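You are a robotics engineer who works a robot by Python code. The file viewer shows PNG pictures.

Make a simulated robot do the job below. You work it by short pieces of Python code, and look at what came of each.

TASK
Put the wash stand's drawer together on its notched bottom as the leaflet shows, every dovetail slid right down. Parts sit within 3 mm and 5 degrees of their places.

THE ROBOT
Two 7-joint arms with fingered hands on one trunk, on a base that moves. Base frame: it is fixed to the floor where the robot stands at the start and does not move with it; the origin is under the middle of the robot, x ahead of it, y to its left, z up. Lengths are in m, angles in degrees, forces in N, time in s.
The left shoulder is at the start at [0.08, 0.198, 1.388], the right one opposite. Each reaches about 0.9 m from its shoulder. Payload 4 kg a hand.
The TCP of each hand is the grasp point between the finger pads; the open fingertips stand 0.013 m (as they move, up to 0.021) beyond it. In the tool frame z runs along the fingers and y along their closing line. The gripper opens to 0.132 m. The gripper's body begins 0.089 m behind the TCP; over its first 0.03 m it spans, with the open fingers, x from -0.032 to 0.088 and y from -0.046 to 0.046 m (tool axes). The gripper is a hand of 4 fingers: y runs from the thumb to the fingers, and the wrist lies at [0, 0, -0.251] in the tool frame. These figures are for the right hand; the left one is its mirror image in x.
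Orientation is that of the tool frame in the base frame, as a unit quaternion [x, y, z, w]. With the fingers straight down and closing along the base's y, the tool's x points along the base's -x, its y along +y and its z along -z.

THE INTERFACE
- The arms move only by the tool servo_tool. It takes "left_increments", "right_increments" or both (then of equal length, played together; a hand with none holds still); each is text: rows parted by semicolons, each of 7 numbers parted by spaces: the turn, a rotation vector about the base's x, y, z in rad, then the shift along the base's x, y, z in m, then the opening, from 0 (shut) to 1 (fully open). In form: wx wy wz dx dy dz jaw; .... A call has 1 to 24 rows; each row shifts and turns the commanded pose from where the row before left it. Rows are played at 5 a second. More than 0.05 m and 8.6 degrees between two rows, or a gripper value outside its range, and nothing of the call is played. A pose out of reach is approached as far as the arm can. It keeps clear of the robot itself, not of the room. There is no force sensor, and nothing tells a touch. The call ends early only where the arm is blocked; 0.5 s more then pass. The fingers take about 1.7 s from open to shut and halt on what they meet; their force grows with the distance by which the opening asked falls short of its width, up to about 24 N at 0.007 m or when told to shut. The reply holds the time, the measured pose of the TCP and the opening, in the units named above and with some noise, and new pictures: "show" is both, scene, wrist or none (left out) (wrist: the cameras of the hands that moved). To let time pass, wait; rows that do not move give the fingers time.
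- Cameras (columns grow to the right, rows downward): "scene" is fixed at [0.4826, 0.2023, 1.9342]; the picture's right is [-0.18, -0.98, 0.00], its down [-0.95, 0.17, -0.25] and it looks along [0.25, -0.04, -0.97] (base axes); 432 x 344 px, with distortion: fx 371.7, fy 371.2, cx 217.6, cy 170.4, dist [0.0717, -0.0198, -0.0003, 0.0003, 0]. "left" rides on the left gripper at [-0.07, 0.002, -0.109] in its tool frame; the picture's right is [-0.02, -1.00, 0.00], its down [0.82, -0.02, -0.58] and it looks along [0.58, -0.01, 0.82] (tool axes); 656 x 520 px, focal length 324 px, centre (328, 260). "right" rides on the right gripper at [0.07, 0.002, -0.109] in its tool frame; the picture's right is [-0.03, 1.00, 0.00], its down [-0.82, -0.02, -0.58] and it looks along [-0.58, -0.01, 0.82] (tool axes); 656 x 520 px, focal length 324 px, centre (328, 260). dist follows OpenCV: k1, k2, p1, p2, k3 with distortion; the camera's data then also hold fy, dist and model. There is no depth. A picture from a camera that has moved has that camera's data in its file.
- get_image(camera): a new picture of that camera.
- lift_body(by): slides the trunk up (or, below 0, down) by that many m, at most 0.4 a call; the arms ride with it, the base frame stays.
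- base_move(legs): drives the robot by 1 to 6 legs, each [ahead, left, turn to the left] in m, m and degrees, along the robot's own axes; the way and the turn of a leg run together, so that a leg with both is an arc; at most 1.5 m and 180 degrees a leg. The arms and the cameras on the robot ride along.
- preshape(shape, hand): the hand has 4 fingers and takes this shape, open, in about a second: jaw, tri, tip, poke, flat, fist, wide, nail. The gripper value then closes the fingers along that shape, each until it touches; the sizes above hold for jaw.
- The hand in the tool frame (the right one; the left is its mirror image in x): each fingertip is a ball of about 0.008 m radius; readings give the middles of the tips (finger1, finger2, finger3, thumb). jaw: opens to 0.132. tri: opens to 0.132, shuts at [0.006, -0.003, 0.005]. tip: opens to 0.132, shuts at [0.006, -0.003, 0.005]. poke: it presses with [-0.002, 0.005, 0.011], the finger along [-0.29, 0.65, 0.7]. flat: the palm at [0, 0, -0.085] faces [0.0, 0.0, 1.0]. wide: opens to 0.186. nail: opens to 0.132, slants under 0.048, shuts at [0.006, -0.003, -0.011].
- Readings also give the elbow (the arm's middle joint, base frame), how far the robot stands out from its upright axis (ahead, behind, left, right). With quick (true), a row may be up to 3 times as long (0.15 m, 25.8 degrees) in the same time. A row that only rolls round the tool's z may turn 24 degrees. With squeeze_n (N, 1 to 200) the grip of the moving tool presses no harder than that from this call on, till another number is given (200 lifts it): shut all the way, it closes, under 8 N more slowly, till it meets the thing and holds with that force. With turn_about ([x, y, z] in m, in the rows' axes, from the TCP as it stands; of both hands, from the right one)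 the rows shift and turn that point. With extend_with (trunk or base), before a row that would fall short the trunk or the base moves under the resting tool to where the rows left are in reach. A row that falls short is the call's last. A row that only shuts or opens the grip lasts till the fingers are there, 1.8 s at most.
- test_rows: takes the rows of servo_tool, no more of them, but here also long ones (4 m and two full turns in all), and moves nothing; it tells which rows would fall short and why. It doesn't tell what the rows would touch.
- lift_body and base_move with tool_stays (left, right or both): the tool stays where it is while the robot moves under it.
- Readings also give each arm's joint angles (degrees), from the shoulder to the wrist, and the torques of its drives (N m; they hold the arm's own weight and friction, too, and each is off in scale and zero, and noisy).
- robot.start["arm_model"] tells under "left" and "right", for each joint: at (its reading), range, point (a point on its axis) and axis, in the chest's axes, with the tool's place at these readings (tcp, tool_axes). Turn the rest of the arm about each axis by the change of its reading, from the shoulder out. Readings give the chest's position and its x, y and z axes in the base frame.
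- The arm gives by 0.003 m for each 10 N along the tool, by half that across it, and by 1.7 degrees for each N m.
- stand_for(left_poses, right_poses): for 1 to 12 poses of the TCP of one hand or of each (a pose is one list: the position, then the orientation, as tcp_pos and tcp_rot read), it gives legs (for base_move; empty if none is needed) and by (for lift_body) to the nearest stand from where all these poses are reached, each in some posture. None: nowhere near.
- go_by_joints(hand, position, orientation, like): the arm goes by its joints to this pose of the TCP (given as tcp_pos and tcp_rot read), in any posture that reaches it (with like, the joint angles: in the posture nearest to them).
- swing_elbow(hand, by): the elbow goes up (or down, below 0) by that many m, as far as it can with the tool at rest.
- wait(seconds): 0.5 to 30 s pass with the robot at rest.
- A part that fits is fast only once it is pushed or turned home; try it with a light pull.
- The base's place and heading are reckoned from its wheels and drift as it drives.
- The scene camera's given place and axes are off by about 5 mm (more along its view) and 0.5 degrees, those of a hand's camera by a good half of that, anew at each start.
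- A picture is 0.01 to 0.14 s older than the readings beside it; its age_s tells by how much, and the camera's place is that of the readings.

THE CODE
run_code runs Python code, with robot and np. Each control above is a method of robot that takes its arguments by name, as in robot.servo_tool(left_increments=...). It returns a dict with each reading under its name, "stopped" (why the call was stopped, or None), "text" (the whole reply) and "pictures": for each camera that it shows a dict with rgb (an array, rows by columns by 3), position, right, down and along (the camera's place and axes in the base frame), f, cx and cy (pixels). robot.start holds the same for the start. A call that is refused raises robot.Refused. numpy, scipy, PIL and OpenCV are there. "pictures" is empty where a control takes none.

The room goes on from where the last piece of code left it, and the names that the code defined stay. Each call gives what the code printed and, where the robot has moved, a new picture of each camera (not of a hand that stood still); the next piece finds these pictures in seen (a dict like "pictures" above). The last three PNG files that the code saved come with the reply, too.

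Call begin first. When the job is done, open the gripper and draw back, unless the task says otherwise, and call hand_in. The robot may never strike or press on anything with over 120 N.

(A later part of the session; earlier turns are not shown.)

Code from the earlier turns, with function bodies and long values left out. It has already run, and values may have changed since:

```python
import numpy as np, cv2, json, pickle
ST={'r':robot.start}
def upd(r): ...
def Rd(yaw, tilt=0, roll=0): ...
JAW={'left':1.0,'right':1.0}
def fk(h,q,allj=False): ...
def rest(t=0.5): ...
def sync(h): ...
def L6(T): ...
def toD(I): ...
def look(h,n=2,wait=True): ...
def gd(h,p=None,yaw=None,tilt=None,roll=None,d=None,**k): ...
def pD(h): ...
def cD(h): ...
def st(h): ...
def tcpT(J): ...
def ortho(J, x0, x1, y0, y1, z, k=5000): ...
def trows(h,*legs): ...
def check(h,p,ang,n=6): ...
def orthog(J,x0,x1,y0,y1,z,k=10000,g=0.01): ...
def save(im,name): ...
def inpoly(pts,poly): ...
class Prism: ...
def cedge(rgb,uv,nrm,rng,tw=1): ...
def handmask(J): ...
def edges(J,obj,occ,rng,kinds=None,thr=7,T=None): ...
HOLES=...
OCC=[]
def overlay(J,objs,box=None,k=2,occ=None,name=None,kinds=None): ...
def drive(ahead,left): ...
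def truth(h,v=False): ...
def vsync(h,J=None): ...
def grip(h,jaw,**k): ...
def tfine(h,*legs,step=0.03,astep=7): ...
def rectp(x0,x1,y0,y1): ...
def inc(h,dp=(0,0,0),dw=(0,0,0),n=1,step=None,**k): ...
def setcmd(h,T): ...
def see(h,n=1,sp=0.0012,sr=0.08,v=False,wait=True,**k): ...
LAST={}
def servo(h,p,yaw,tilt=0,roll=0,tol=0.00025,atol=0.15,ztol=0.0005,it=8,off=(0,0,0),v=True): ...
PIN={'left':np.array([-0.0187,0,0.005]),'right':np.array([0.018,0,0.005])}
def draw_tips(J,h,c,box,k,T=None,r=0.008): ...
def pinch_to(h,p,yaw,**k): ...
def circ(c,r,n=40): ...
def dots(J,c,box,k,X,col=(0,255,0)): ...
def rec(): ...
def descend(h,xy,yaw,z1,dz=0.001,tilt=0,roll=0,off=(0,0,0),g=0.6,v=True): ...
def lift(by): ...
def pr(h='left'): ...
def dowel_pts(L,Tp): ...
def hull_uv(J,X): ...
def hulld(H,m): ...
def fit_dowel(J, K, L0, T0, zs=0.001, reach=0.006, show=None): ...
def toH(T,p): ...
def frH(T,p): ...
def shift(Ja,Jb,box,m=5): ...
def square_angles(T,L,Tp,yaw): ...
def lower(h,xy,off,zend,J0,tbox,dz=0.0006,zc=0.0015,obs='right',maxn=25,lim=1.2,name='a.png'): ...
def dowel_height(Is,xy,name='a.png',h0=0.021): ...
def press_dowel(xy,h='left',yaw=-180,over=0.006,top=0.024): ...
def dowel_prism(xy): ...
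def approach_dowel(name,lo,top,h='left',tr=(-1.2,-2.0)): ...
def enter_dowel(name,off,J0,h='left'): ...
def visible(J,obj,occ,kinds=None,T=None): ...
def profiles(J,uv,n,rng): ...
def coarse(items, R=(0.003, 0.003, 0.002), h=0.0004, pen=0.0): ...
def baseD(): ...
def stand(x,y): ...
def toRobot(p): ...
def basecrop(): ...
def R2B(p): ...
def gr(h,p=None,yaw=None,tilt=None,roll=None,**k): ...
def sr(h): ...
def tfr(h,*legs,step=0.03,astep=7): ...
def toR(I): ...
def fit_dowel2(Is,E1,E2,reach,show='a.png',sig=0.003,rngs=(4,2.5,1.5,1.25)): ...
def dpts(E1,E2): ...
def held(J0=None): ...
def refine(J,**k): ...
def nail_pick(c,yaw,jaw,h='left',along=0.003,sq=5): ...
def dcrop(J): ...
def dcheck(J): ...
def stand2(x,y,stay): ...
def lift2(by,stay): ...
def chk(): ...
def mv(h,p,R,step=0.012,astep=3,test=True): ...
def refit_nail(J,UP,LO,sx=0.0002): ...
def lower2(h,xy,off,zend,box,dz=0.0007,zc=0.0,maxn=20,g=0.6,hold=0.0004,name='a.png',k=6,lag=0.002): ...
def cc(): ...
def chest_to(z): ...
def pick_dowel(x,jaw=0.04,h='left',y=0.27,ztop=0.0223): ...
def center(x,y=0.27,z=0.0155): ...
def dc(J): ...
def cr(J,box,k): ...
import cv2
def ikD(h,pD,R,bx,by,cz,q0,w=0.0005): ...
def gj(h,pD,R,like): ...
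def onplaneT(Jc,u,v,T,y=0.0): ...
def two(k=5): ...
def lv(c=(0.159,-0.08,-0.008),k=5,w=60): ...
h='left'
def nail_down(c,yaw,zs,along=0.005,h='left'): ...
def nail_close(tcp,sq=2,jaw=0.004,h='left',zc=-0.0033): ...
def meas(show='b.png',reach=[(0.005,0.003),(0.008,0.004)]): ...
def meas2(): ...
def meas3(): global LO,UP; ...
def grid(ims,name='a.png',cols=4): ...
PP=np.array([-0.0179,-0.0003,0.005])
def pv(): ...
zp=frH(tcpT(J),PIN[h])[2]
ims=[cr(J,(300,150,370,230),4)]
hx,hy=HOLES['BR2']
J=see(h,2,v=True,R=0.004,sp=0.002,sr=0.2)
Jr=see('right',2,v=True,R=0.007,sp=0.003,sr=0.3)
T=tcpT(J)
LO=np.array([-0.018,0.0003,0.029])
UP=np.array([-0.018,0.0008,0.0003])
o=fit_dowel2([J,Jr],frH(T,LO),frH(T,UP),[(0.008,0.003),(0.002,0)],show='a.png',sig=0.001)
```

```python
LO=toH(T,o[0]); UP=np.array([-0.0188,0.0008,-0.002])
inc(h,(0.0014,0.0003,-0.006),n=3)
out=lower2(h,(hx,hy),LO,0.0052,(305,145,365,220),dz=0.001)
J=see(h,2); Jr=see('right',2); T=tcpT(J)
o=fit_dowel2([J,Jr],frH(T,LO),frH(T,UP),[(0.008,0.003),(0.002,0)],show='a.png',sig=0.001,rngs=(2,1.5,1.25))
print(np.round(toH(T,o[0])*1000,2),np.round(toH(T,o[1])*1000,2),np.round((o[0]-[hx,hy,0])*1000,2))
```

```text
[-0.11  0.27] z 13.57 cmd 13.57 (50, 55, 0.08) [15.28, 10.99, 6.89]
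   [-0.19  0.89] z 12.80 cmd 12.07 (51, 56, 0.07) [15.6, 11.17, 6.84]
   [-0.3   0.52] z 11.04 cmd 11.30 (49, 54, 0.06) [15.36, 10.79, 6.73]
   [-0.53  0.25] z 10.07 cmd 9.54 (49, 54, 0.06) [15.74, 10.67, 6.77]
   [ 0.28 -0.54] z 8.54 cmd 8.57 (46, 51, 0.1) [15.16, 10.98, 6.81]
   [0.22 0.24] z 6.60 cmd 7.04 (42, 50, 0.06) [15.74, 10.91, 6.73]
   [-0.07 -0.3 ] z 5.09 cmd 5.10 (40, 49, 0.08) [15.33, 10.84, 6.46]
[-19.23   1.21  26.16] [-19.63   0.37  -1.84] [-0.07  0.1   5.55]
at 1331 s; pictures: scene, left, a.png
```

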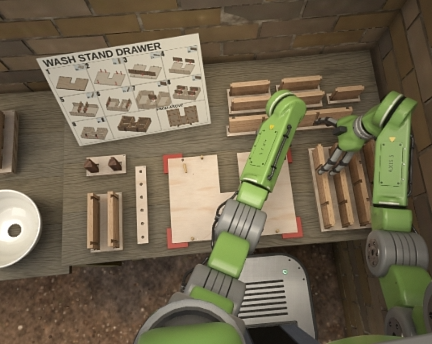

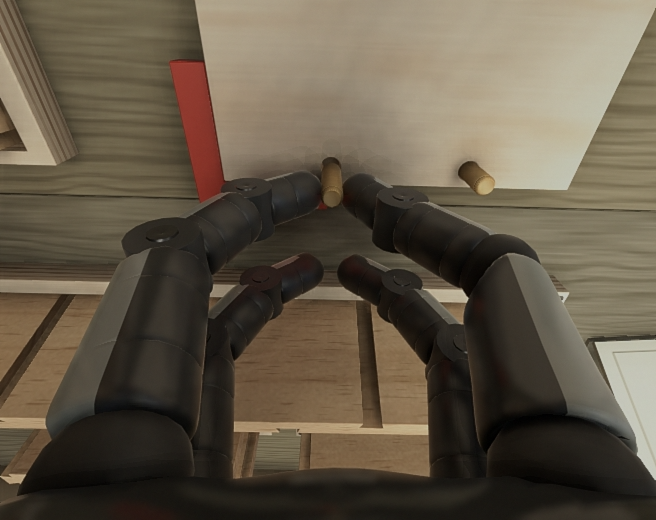

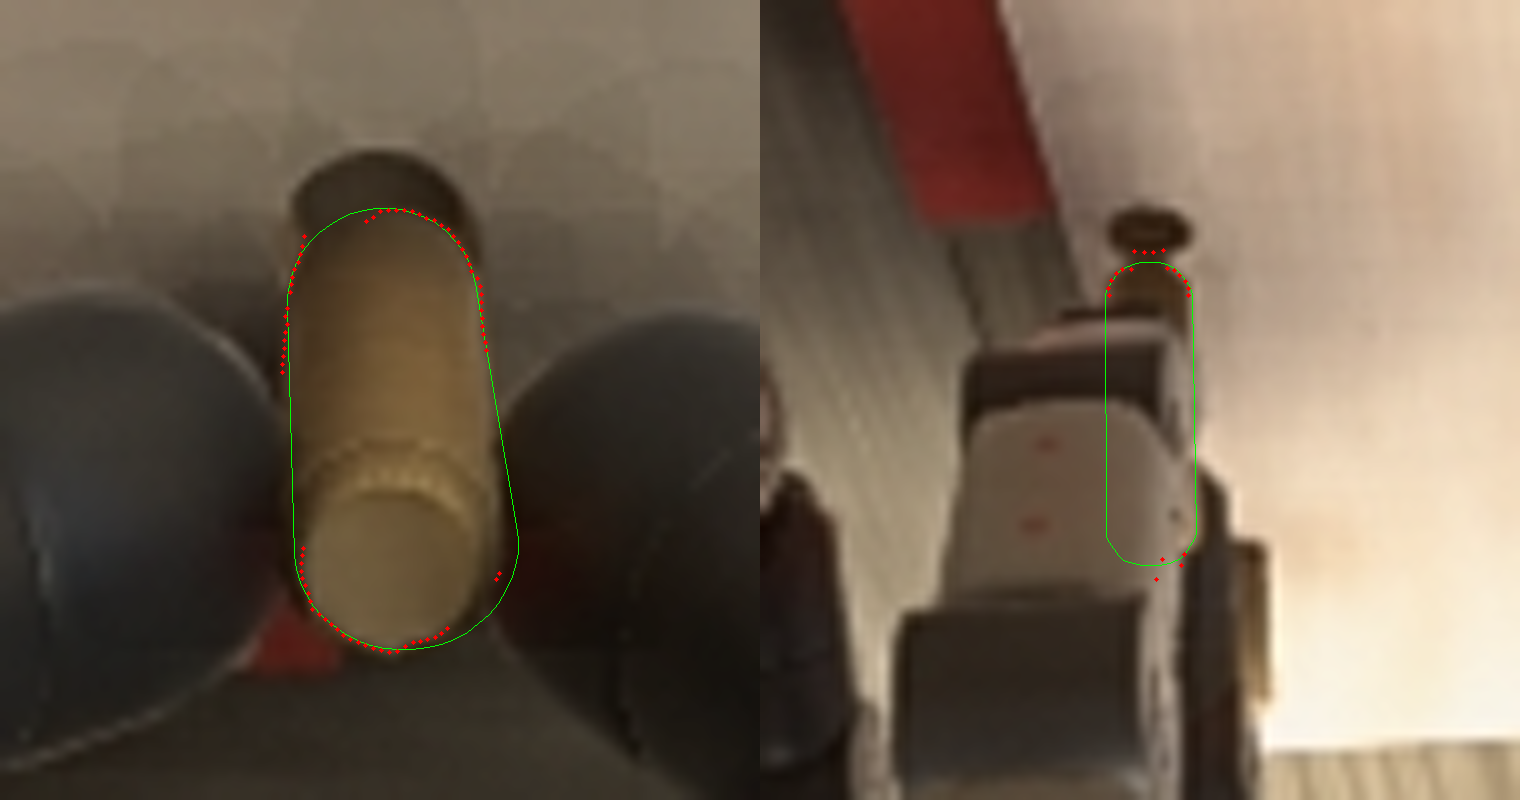

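```python
LO=np.array([-0.0192,0.0011,0.0264])
ims=[cr(J,(305,145,360,220),5)]
p=frH(tcpT(J),LO)
for i in range(14):
    e=np.array([hx,hy])-p[:2]
    if p[2]<-0.0010: break
    d=np.where(np.abs(e)>0.00022,0.6*e,0)
    dz=-0.0009 if p[2]>0.002 else (-0.0007 if np.abs(e).max()<0.0005 or p[2]<0 else -0.00015)
    inc(h,(d[0],d[1],dz),n=1); J=see(h,2); p=frH(tcpT(J),LO)
    print(np.round((p-[hx,hy,0])*1000,2),np.round(ST['r']['left_joint torques'][1:4],1))
    if p[2]<0.002: ims.append(cr(J,(305,145,360,220),5))
grid(ims,'a.png',min(len(ims),5))
```

```text
[ 0.07 -0.46  4.59] [15.3 10.9  6.9]
[-0.71  0.34  2.92] [15.6 11.1  6.9]
[-0.74  0.28  2.94] [15.5 11.   6.5]
[ 0.36 -0.2   1.16] [15.8 10.8  6.8]
[ 0.36 -0.21  1.17] [15.8 10.9  6.6]
[-0.48 -0.52  0.78] [15.4 10.8  6.9]
[-0.45 -0.5   0.79] [15.4 10.5  6.9]
[ 0.66 -0.32 -0.06] [15.2 10.4  6.7]
[-0.14  0.05 -0.76] [15.4 10.6  6.7]
[-0.16  0.08 -0.76] [15.3 10.6  6.4]
[-0.06  0.45 -1.32] [15.2 10.8  6.3]
at 1342 s; pictures: scene, left, a.png
```

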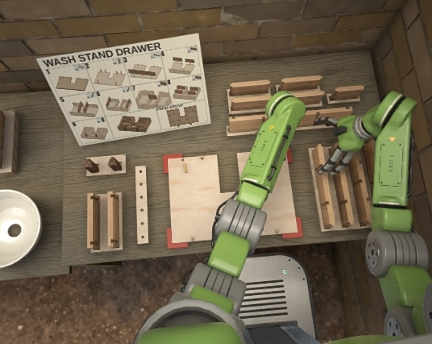

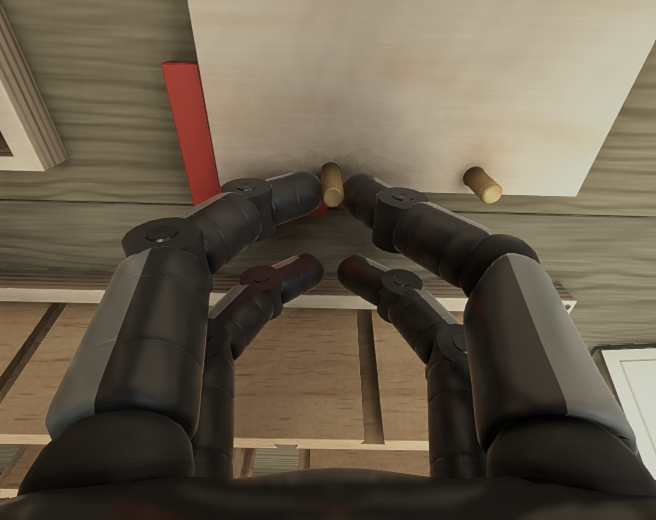

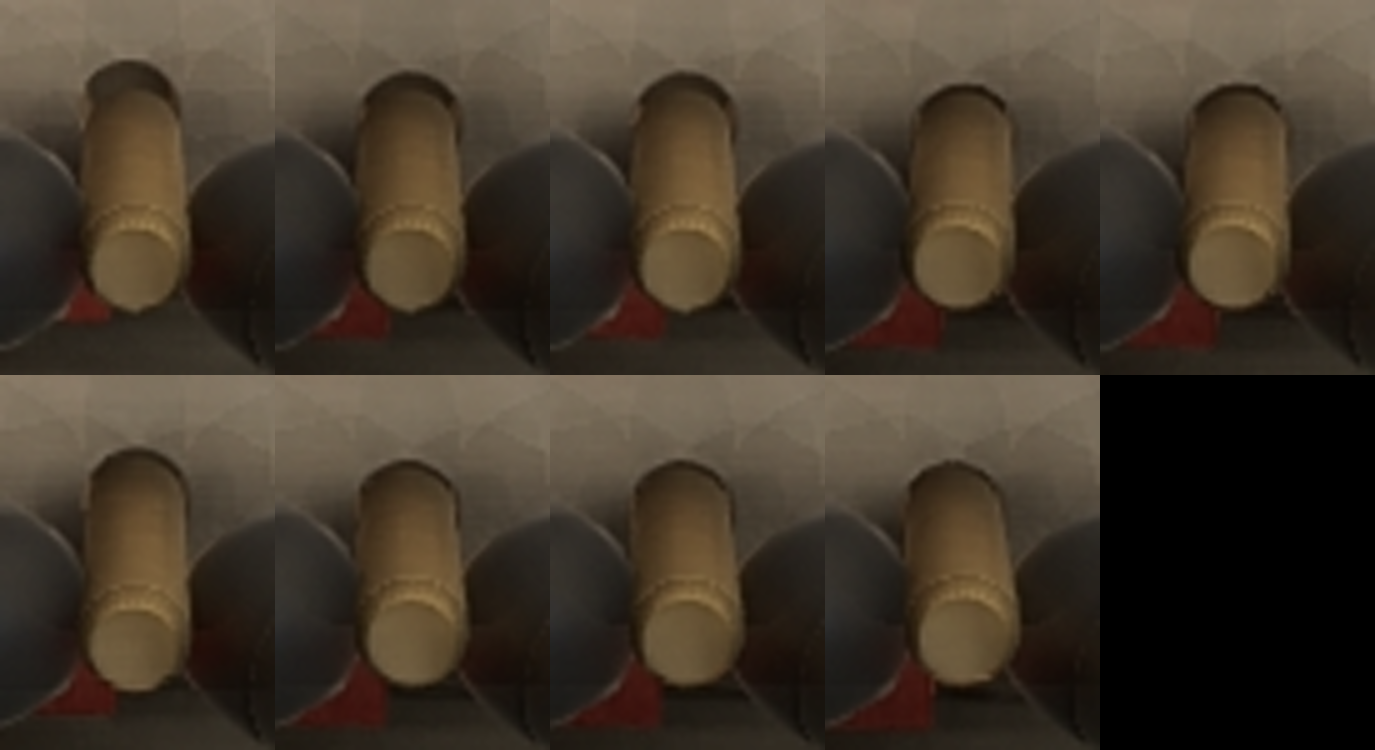

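```python
grip(h,0.09,squeeze_n=2.5); grip(h,0.2)
J=see(h,1); ims=[cr(J,(305,145,360,220),5)]
inc(h,(0,0,0.04),step=0.006)
J=see(h,2,v=True); Jr=see('right',2)
dh=dowel_height([J,Jr],(hx,hy),name='a.png',h0=0.028); print(dh)
save(ims[0],'b.png')
```

```text
refine left (63, 66, 0.08) shift [ 0.41 -0.12 -0.32] [ 0.   -0.01  0.02] bias [-1.8 -3.6 -0.1]
[-1.7   0.86 28.54]
at 1347 s; pictures: scene, left, a.png, b.png
```

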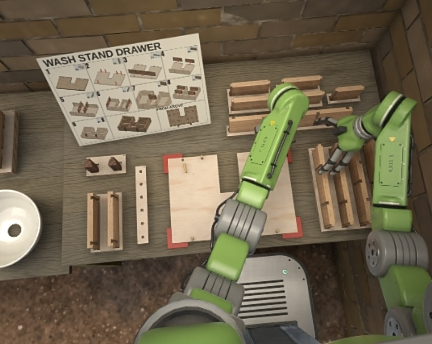

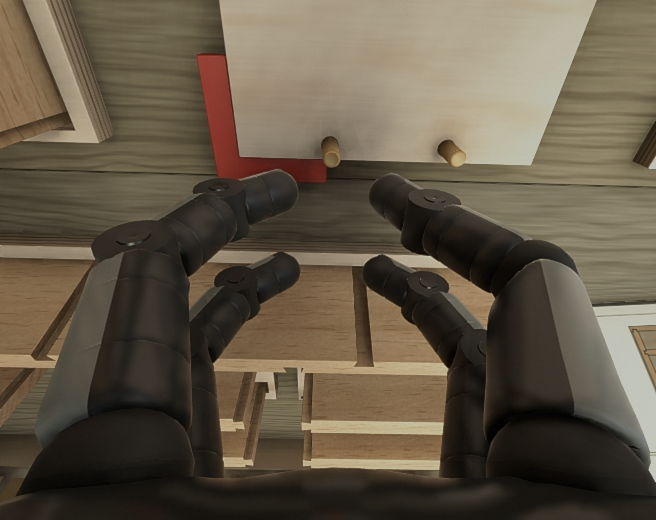

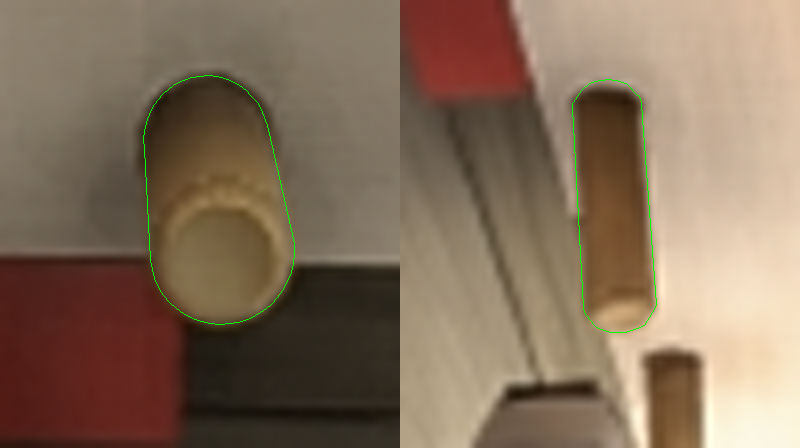

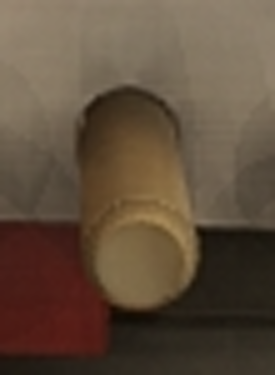

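```python
def press_a(dh,hxy):
    global PP,hx,hy
    hx,hy=hxy; vsync(h,LAST[h])
    grip(h,0.0,squeeze_n=10); rest(0.8)
    ft=np.array(ST['r'][h+'_fingertips'])[[0,3]]; print(ft)
    PP=np.array([-0.0179,np.clip(0.6*ft[:,1].mean(),-0.001,0.001),0.005])
    t=np.array([hx+dh[0]*0.001+0.0002,hy+dh[1]*0.001])
    gd(h,(t[0]+0.0179,t[1]+PP[1],0.054),-180,0,0,step=0.006)
    lower2(h,t,PP,dh[2]*0.001+0.012,(305,145,365,220),dz=0.002)
    J,p,im=pv(); ims=[im]
    for i in range(8):
        if p[2]<dh[2]*0.001+0.0085: break
        e=t-p[:2]; d=np.where(np.abs(e)>0.0003,0.6*e,0)
        inc(h,(d[0],d[1],-0.0011 if np.abs(e).max()<0.0008 else -0.0003),n=1); J,p,im=pv(); ims.append(im)
    return p,ims
def press_b(p,n,tq0,stop=6.5,zmin=0.0255):
    ims=[]; tgt=np.array([hx-0.0002,hy])
    for i in range(n):
        e=tgt-p[:2]; d=np.clip(np.where(np.abs(e)>0.0003,0.6*e,0),-0.0008,0.0008)
        inc(h,(d[0],d[1],-0.0006 if np.abs(e).max()>0.001 else -0.0015),n=1); J,p,im=pv(); ims.append(im)
        if tq0-ST['r'][h+'_joint torques'][1]>stop or p[2]<zmin: break
    return p,ims
p,ims=press_a(dh,HOLES['BR2'])
p,ims2=press_b(p,4,15.5)
grid([cv2.resize(i,None,fx=0.7,fy=0.7) for i in ims+ims2],'a.png',5)
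```

```text
[[-0.0178  0.0059  0.0049]
 [-0.0168 -0.003   0.0052]]
   [-0.1   0.03] z 50.20 cmd 50.20 (59, 64, 0.06) [15.29, 10.89, 6.86]
   [-0.19 -0.19] z 48.35 cmd 48.70 (58, 63, 0.07) [15.22, 10.53, 6.25]
   [0.68 0.01] z 46.60 cmd 46.85 (54, 59, 0.07) [15.17, 11.36, 6.76]
   [ 0.29 -0.66] z 45.48 cmd 45.10 (54, 59, 0.07) [15.35, 11.34, 6.59]
   [ 0.31 -0.04] z 43.77 cmd 43.98 (53, 58, 0.07) [15.09, 10.99, 6.78]
   [ 0.12 -0.24] z 41.88 cmd 42.27 (53, 57, 0.08) [15.06, 10.74, 6.64]
   [0.   0.71] z 40.70 cmd 40.38 (50, 56, 0.06) [15.35, 10.4, 6.58]
   [-0.16  0.31] z 39.54 cmd 39.20 (50, 53, 0.07) [15.38, 11.17, 6.6]
[-1.35  0.56 39.51] [[-17.8, 5.9, 4.9], [-16.8, -3.0, 5.2]] [15.8 11.   6.7]
[-1.12  0.83 38.7 ] [[-17.8, 5.9, 4.9], [-16.8, -3.0, 5.2]] [15.6 10.9  6.4]
[-1.1   1.15 37.2 ] [[-17.8, 5.9, 4.9], [-16.8, -3.0, 5.2]] [14.9 11.   6.6]
[-1.06  0.56 36.85] [[-17.8, 5.9, 4.9], [-16.8, -3.0, 5.2]] [15.1 10.6  6.6]
[-0.92  0.77 35.68] [[-17.8, 5.9, 4.9], [-16.8, -3.0, 5.2]] [14.1  9.8  5.9]
[-0.87 -0.2  34.69] [[-17.8, 5.9, 4.9], [-16.8, -3.0, 5.2]] [13.6  9.6  5.9]
[ 0.36 -0.07 34.08] [[-17.8, 5.9, 4.9], [-16.8, -3.0, 5.2]] [12.9  8.6  5.2]
[-0.09  0.37 33.01] [[-17.8, 5.9, 4.9], [-16.8, -3.0, 5.2]] [12.4  8.1  4.9]
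at 1365 s; pictures: scene, left, a.png
```

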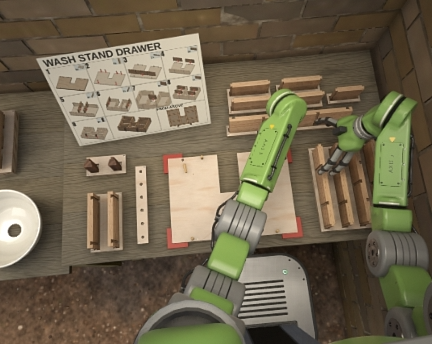

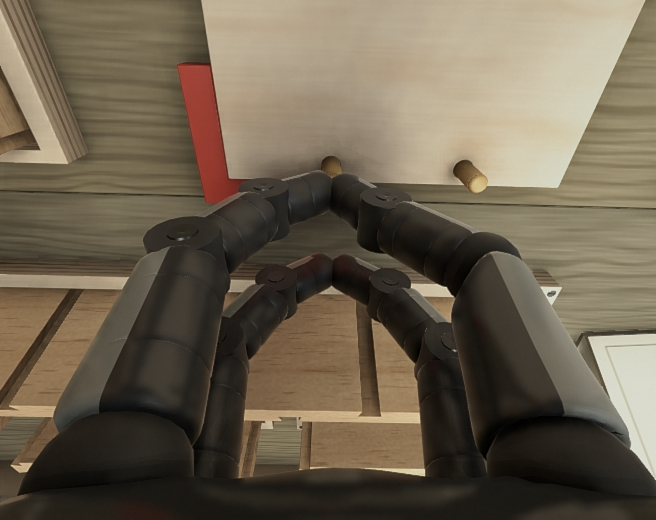

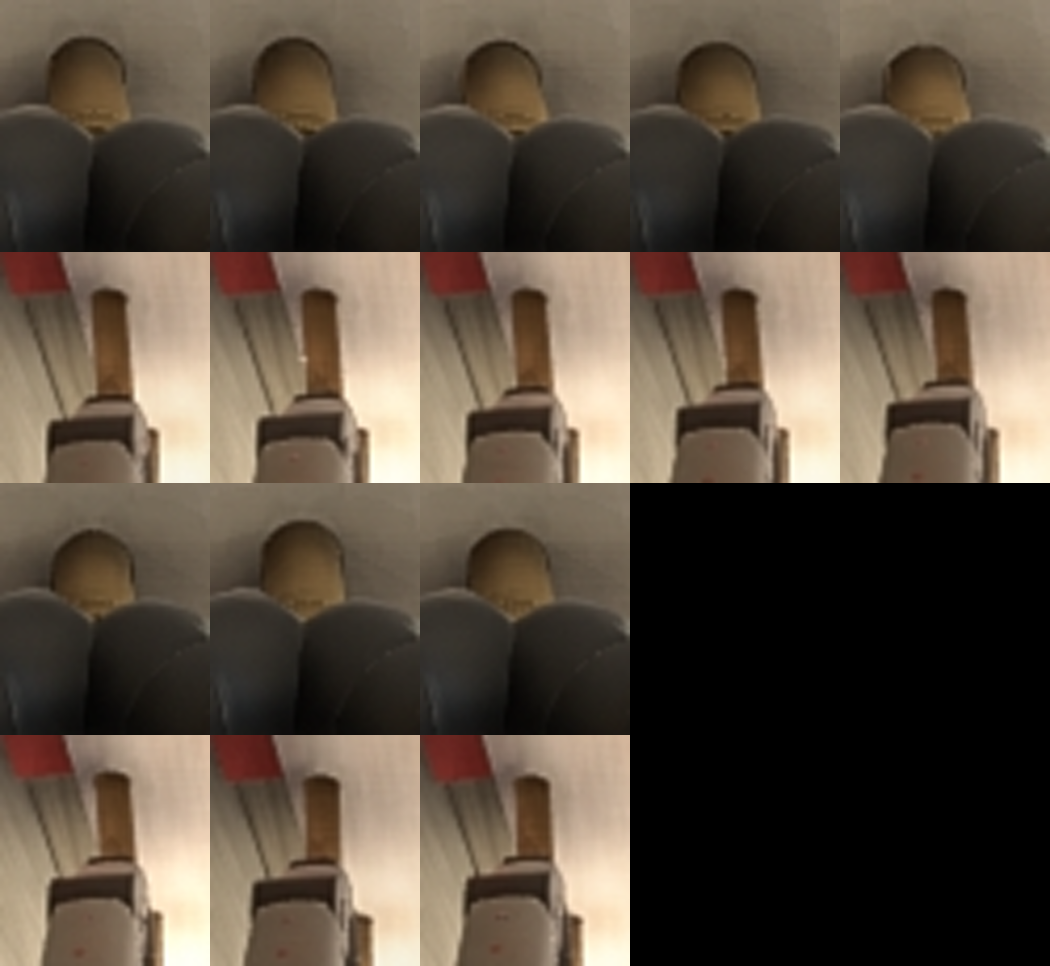

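```python
p,ims2=press_b(p,11,15.5,stop=6.3)
inc(h,(0,0,0.015),step=0.004); inc(h,(0,0,0.035),step=0.01); grip(h,0.25)
J=see(h,2,v=True); Jr=see('right',2)
print(dowel_height([J,Jr],(hx,hy),name='a.png',h0=0.020))
```

```text
[-0.18  0.5  32.46] [[-17.8, 5.9, 4.9], [-16.8, -3.0, 5.2]] [12.1  7.6  4.4]
[ 0.56 -0.93 31.86] [[-17.8, 5.9, 4.9], [-16.8, -3.0, 5.2]] [10.7  7.1  4. ]
[-0.19 -0.36 29.07] [[-17.8, 5.9, 4.9], [-16.8, -3.0, 5.2]] [11.4  7.2  5.1]
[-0.35  0.52 28.01] [[-17.8, 5.9, 4.9], [-16.8, -3.0, 5.2]] [11.4  7.5  4.4]
[-0.08 -0.24 26.95] [[-17.8, 5.9, 4.9], [-16.8, -3.0, 5.2]] [10.7  7.3  4. ]
[-0.17 -0.6  26.69] [[-17.8, 5.9, 4.9], [-16.8, -3.0, 5.2]] [10.8  6.1  3.6]
[ 0.37 -0.58 26.45] [[-18.4, 6.6, 4.2], [-16.8, -3.0, 5.2]] [8.9 5.7 2.9]
  refine left (66, 71, 0.07) shift [-0.4   0.29 -0.21] [ 0.03 -0.   -0.08] bias [-1.9 -3.3 -0.1]
[-0.65  0.3  19.71]
at 1377 s; pictures: scene, left, a.png
```

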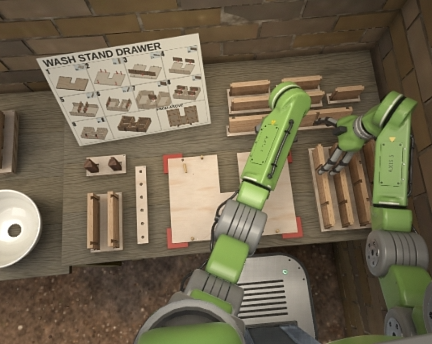

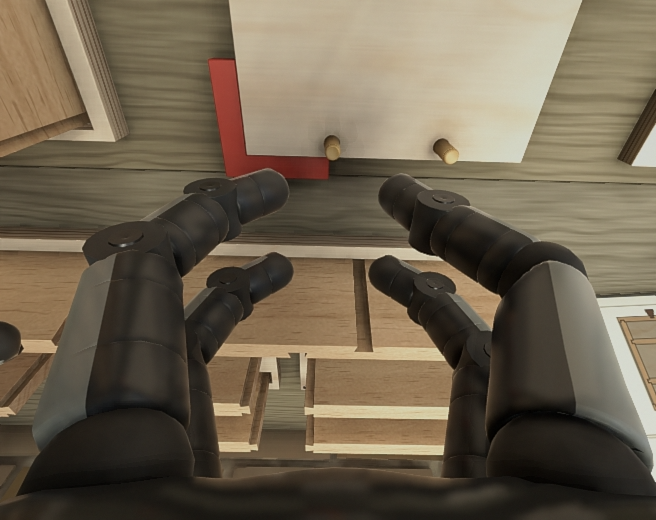

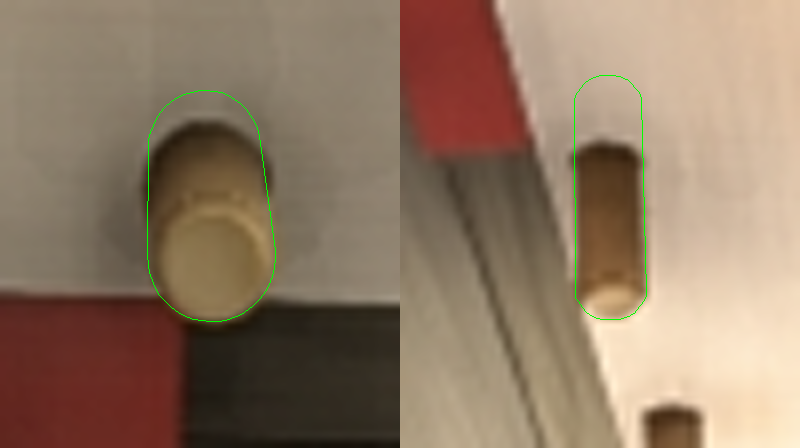

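```python
OCC.append(dowel_prism(HOLES['BR2']))
gd(h,(0.06,-0.03,0.11),-180,0,0,step=0.025)
gd('right',(0.06,-0.27,0.14),85,-10,0,step=0.02,astep=6)
stand(-0.45,0.13); sync('left'); sync('right')
gd(h,(0.05,0.17,0.11),-90,0,0,step=0.02,astep=8)
gd(h,(0.09,0.15,0.10),7,0,0,step=0.02,astep=8)
upd(robot.preshape(shape='nail',hand='left')); JAW['left']=1.0; grip(h,0.14)
gd(h,(0.117,0.137,0.05),7,0,0,step=0.012)
gd('right',(0.095,-0.02,0.10),85,-18,0,step=0.02,astep=6)
J=see(h,2,v=True,R=0.008,sp=0.003,sr=0.3); Jr=see('right',2,v=True,R=0.008,sp=0.003,sr=0.3)
ax=np.array([np.cos(np.radians(8.5)),np.sin(np.radians(8.5)),0]); c0=np.array([0.094,0.133,0.004])
o=fit_dowel2([J,Jr],c0-0.0144*ax,c0+0.0144*ax,[(0.014,0.014),(0.014,0.014)],show='a.png',sig=0.002); print(o,np.linalg.norm(o[1]-o[0]))
d=o[1]-o[0]; print((o[0]+o[1])/2,np.degrees(np.arctan2(d[1],d[0])))
```

```text
base at [-0.4477  0.1353] [0.2543, 0.3085, -5.2] None
  refine left (111, 121, 0.09) shift [ 4.27 -2.63  0.14] [-0.07 -0.07 -0.1 ] bias [ 1.5 -5.5 -0. ]
  refine right (236, 247, 0.09) shift [ 2.04 -2.33  0.74] [-0.06 -0.03 -0.09] bias [ 0.  -4.6  0.6]
(array([0.0795, 0.1305, 0.0041]), array([0.1081, 0.1352, 0.0042])) 0.02890202637248103
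[0.0938 0.1328 0.0042] 9.303956860925647
at 1396 s; pictures: scene, right, left, a.png
```

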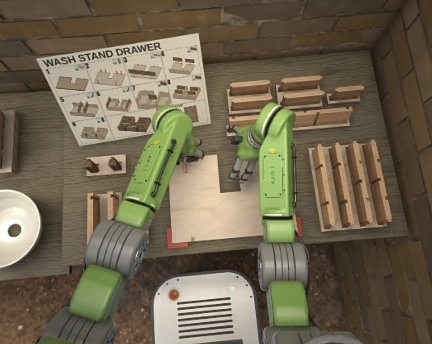

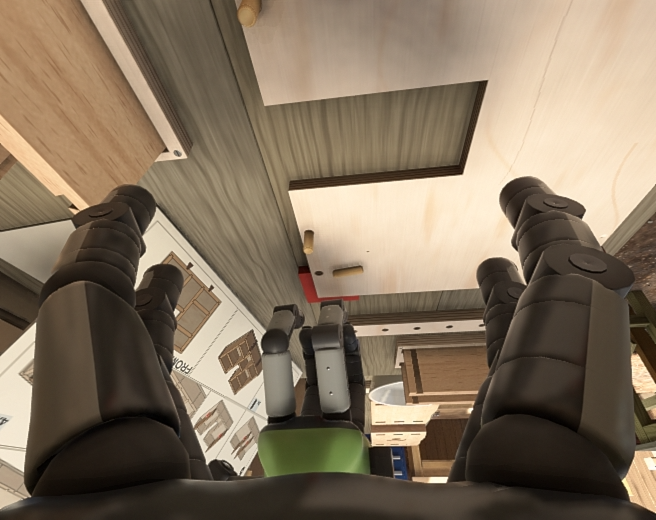

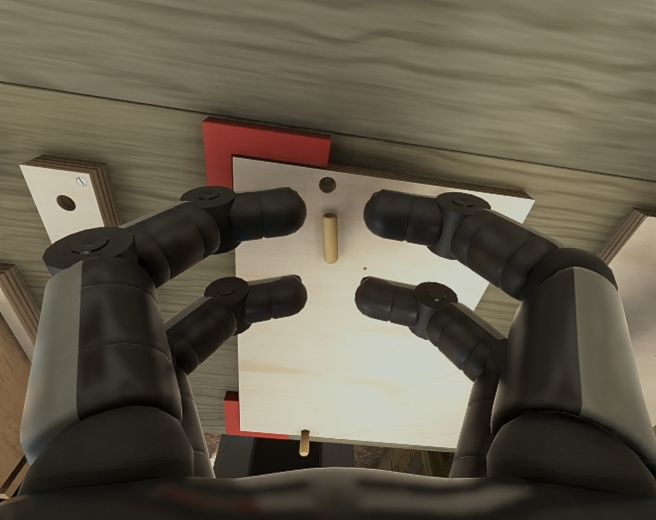

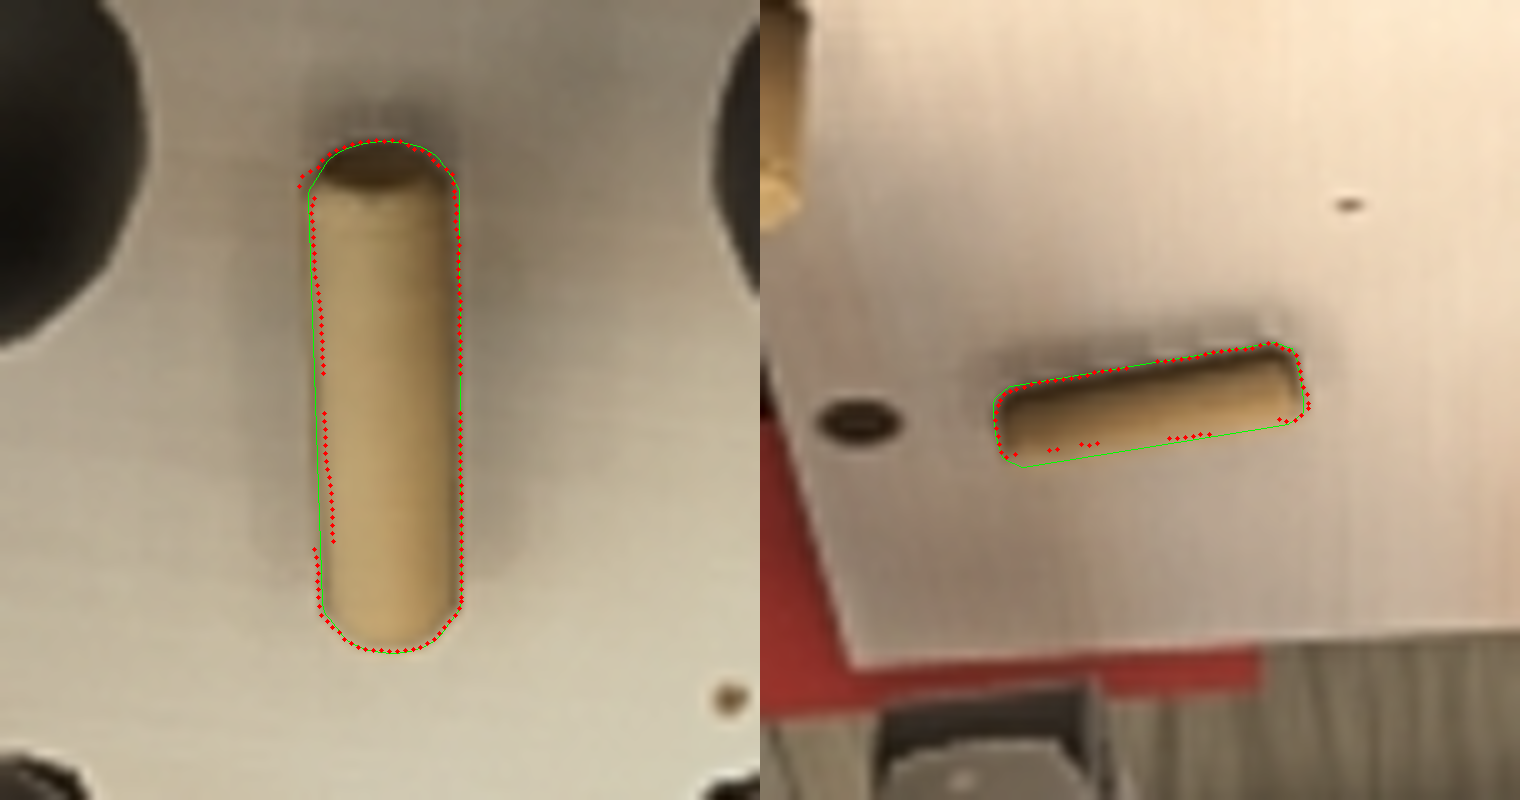

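```python
vsync(h,J); grip(h,0.12)
d=np.array([np.cos(np.radians(7.5)),np.sin(np.radians(7.5)),0])
tcp=np.array([0.0938,0.1329,0])+d*(0.018+0.006)
gd(h,tcp+[0,0,0.022],7.5,0,0,step=0.008)
J=see(h,1); e=tcp-tcpT(J)[:3,3]; inc(h,(e[0],e[1],-0.008),n=3)
J=see(h,2,v=True); print(np.round((tcpT(J)[:3,3]-tcp)*1000,1))
J,ims=nail_close(tcp,sq=2,jaw=0.010)
inc(h,(0,0,0.004),step=0.004); J=see(h,1); ims.append(cr(J,(295,245,365,340),5))
grid(ims,'a.png',4)
```

```text
refine left (47, 53, 0.13) shift [ 0.28  0.24 -0.52] [ 0.04 -0.02 -0.05] bias [ 1.6 -5.4 -0.1]
[-0.8 -0.5 15.8]
  cmd 0.006 [-0.6  0.4  5.2] [16.  11.2  6.1]
  cmd 0.001 [1.1 0.2 0.4] [16.3 11.2  6.4]
  cmd -0.0018 [ 0.3  0.  -2.2] [16.  10.7  6. ]
  cmd -0.0033 [ 0.8  0.  -2.5] [15.4  9.7  5.6]
[[-0.0181, 0.0061, -0.0105], [0.0178, 0.01, -0.0107], [0.0178, -0.0104, -0.0115], [-0.0189, -0.0089, -0.011]]
[[-0.0181, 0.0061, -0.0105], [0.0181, 0.0092, -0.0105], [0.0183, -0.0087, -0.0112], [-0.0189, -0.0089, -0.011]]
at 1410 s; pictures: scene, left, a.png
```

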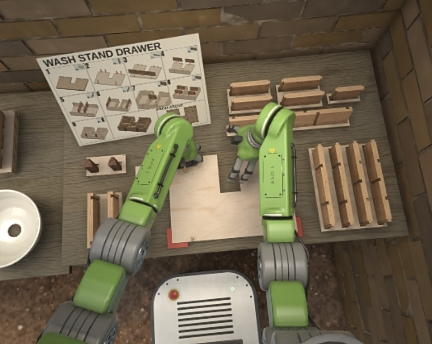

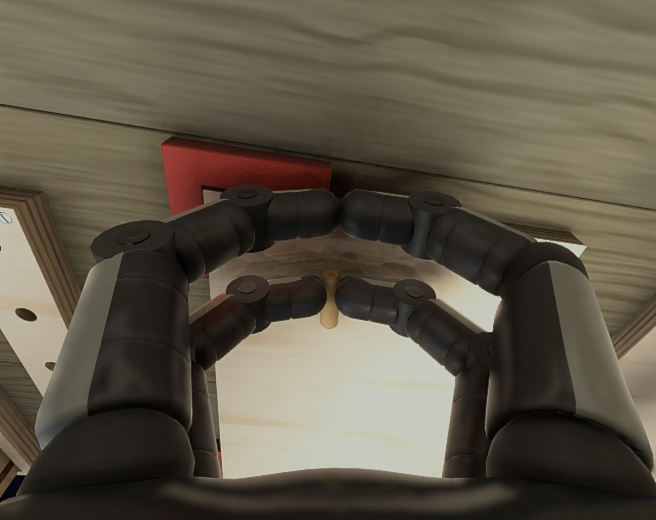

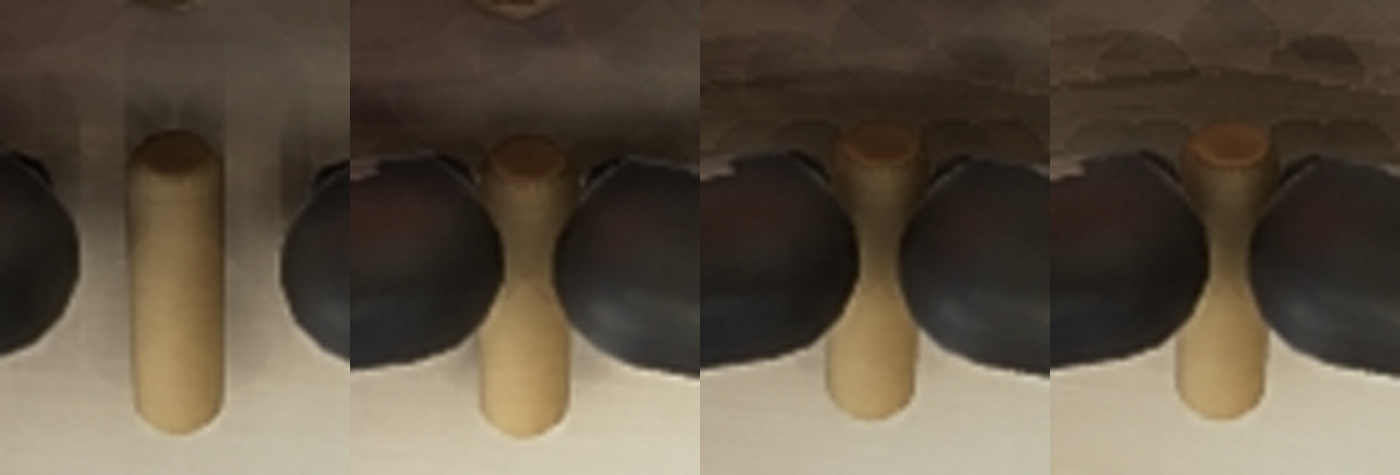

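```python
inc(h,(0,0,0.10),step=0.008)
gd('right',(0.08,-0.06,0.12),85,-18,0,step=0.02)
bx,by=baseD(); cz=ST['r']['chest position'][2]; c=np.array([bx,by,cz-0.8308])
mv(h,np.array([0.08,0.145,0.12]),Rd(-25,0),step=0.012,astep=3)
for tl in (-20,-40):
    mv(h,np.array([0.08,0.14,0.125]),Rd(-25,tl),step=0.012,astep=3)
Rt=Rd(-27,-84); pt=np.array([0.11,0.135,0.135])
qt,e,pts=ikD('left',pt,Rt,bx,by,cz,np.array([-18,-36,60,45,-35,20,110.]),w=0.002); print(np.round(qt),e,np.round(pts[[3,4,5]],3))
q0=np.array(ST['r']['left_joint angles'])
for s in np.linspace(0,1,6):
    o=fk('left',q0+(qt-q0)*s,True); print(np.round(o[0]+c,3),np.round(o[1][:,2],2))
RH=Rd(-35,-84.5); LO=np.array([0.039,0,-0.004]); q1=qt
for z in (0.05,0.0):
    p=np.array([*HOLES['BL2'],z])-RH.apply(LO)
    q1,e,pts=ikD('left',p,RH,bx,by,cz,q1,w=0.002); print(np.round(q1),'%.4f'%e,np.round(pts[[3,4,5]],3).tolist())
J=see(h,1); save(cr(J,(295,245,365,340),5),'a.png')
```

```text
[-18. -42.  67.  45. -38.  18. 117.] 5.160388855638787e-06 [[-0.375  0.335  0.296]
 [-0.299  0.31   0.23 ]
 [-0.113  0.249  0.161]]
[0.077 0.142 0.133] [ 0.58 -0.27 -0.77]
[0.109 0.16  0.126] [ 0.72 -0.22 -0.66]
[0.131 0.172 0.127] [ 0.83 -0.21 -0.52]
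[0.14  0.172 0.131] [ 0.9  -0.24 -0.37]
[0.134 0.159 0.135] [ 0.92 -0.32 -0.23]
[0.11  0.135 0.135] [ 0.89 -0.45 -0.1 ]
[-11. -27.  59.  30. -60.  37. 124.] 0.0000 [[-0.326, 0.325, 0.286], [-0.257, 0.312, 0.209], [-0.076, 0.278, 0.113]]
[-11. -15.  45.  26. -54.  43. 113.] 0.0000 [[-0.302, 0.32, 0.267], [-0.243, 0.309, 0.181], [-0.076, 0.278, 0.063]]
at 1421 s; pictures: scene, right, left, a.png
```

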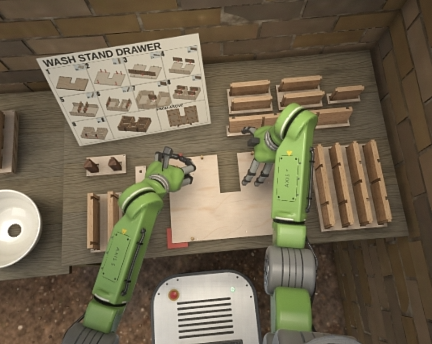

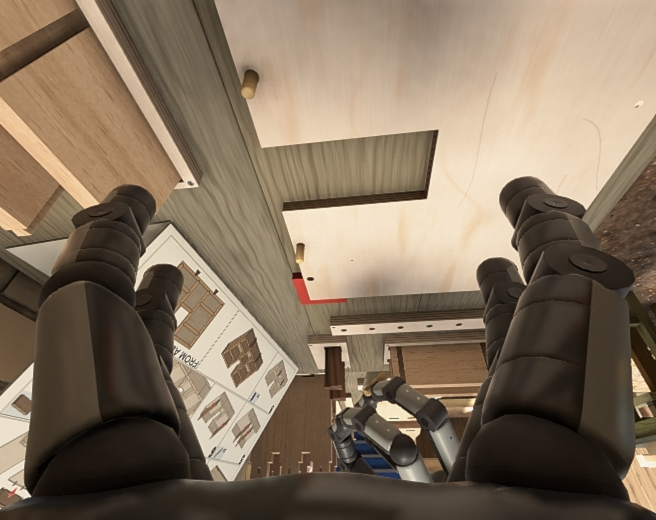

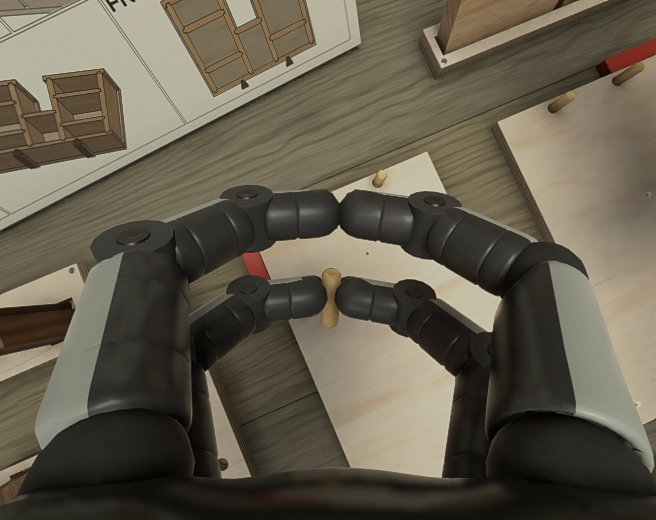

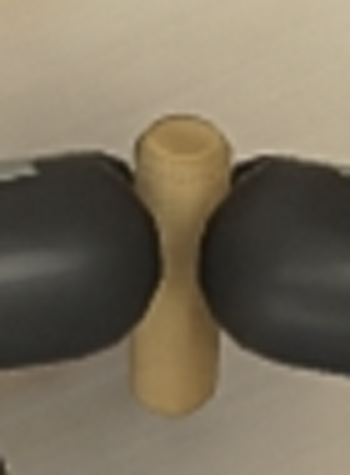

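```python
gj(h,pt,Rt,qt); st(h)
J=see(h,1,v=True,R=0.004,sp=0.002,sr=0.2); ims=[cr(J,(295,245,365,340),5)]
vsync(h,J); grip(h,0.010,squeeze_n=1.5)
hx,hy=HOLES['BL2']; LO=np.array([0.039,0,-0.004]); UP=np.array([0.0102,0,-0.004])
mv(h,np.array([hx,hy,0.06])-RH.apply(LO),RH,step=0.010,astep=2.5)
gd('right',(0.100,0.008,0.075),85,-20,0,step=0.015,astep=4)
mv(h,np.array([hx,hy,0.018])-RH.apply(LO),RH,step=0.008); st(h)
J=see(h,2,v=True,R=0.004,sp=0.002,sr=0.2); Jr=see('right',2,v=True,R=0.004,sp=0.002,sr=0.2)
T=tcpT(J); ims.append(cr(J,(295,245,365,340),5)); save(np.hstack(ims),'b.png')
o=fit_dowel2([J,Jr],frH(T,LO),frH(T,UP),[(0.006,0.004),(0.008,0.004)],show='a.png',sig=0.002,rngs=(3,2,1.5,1.25))
print(np.round((o[0]-[hx,hy,0])*1000,2),np.round((o[1]-[hx,hy,0])*1000,2),np.linalg.norm(o[0]-o[1])); print(np.round(toH(T,o[0])*1000,2),np.round(toH(T,o[1])*1000,2))
```

```text
left t=1423.0 D=[109.8 135.  133.9] ang=[-26.9 -83.7   0. ] err=[0. 0. 0.] w=0.9 q=[-18.7, -40.9, 66.7, 44.4, -38.5, 18.7, 117.1] el=[-0.38  0.33  0.3 ]
  refine left (42, 42, 0.03) shift [-0.22  0.71 -1.05] [ 0.06  0.01 -0.02] bias [ 1.6 -4.8 -1. ]
left t=1429.0 D=[126.7 139.9  57.6] ang=[-34.6 -84.6   0.3] err=[-2.   5.7  1.2] w=0.9 q=[-10.4, -19.8, 51.0, 25.4, -56.3, 42.4, 115.6] el=[-0.31  0.32  0.28]
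  refine left (47, 50, 0.1) shift [-0.62 -0.33  0.6 ] [0.2  0.14 0.15] bias [ 1.1 -5.1 -0.5]
  refine right (177, 226, 0.11) shift [ 1.03  0.05 -0.07] [ 0.01  0.01 -0.04] bias [ 0.8 -4.5  0.5]
[-0.68  0.72 17.99] [ 1.93 -1.04 46.66] 0.028834378536217814
[40.53  0.36 -3.99] [11.69  0.42 -3.73]
at 1430 s; pictures: scene, right, left, b.png, a.png
```

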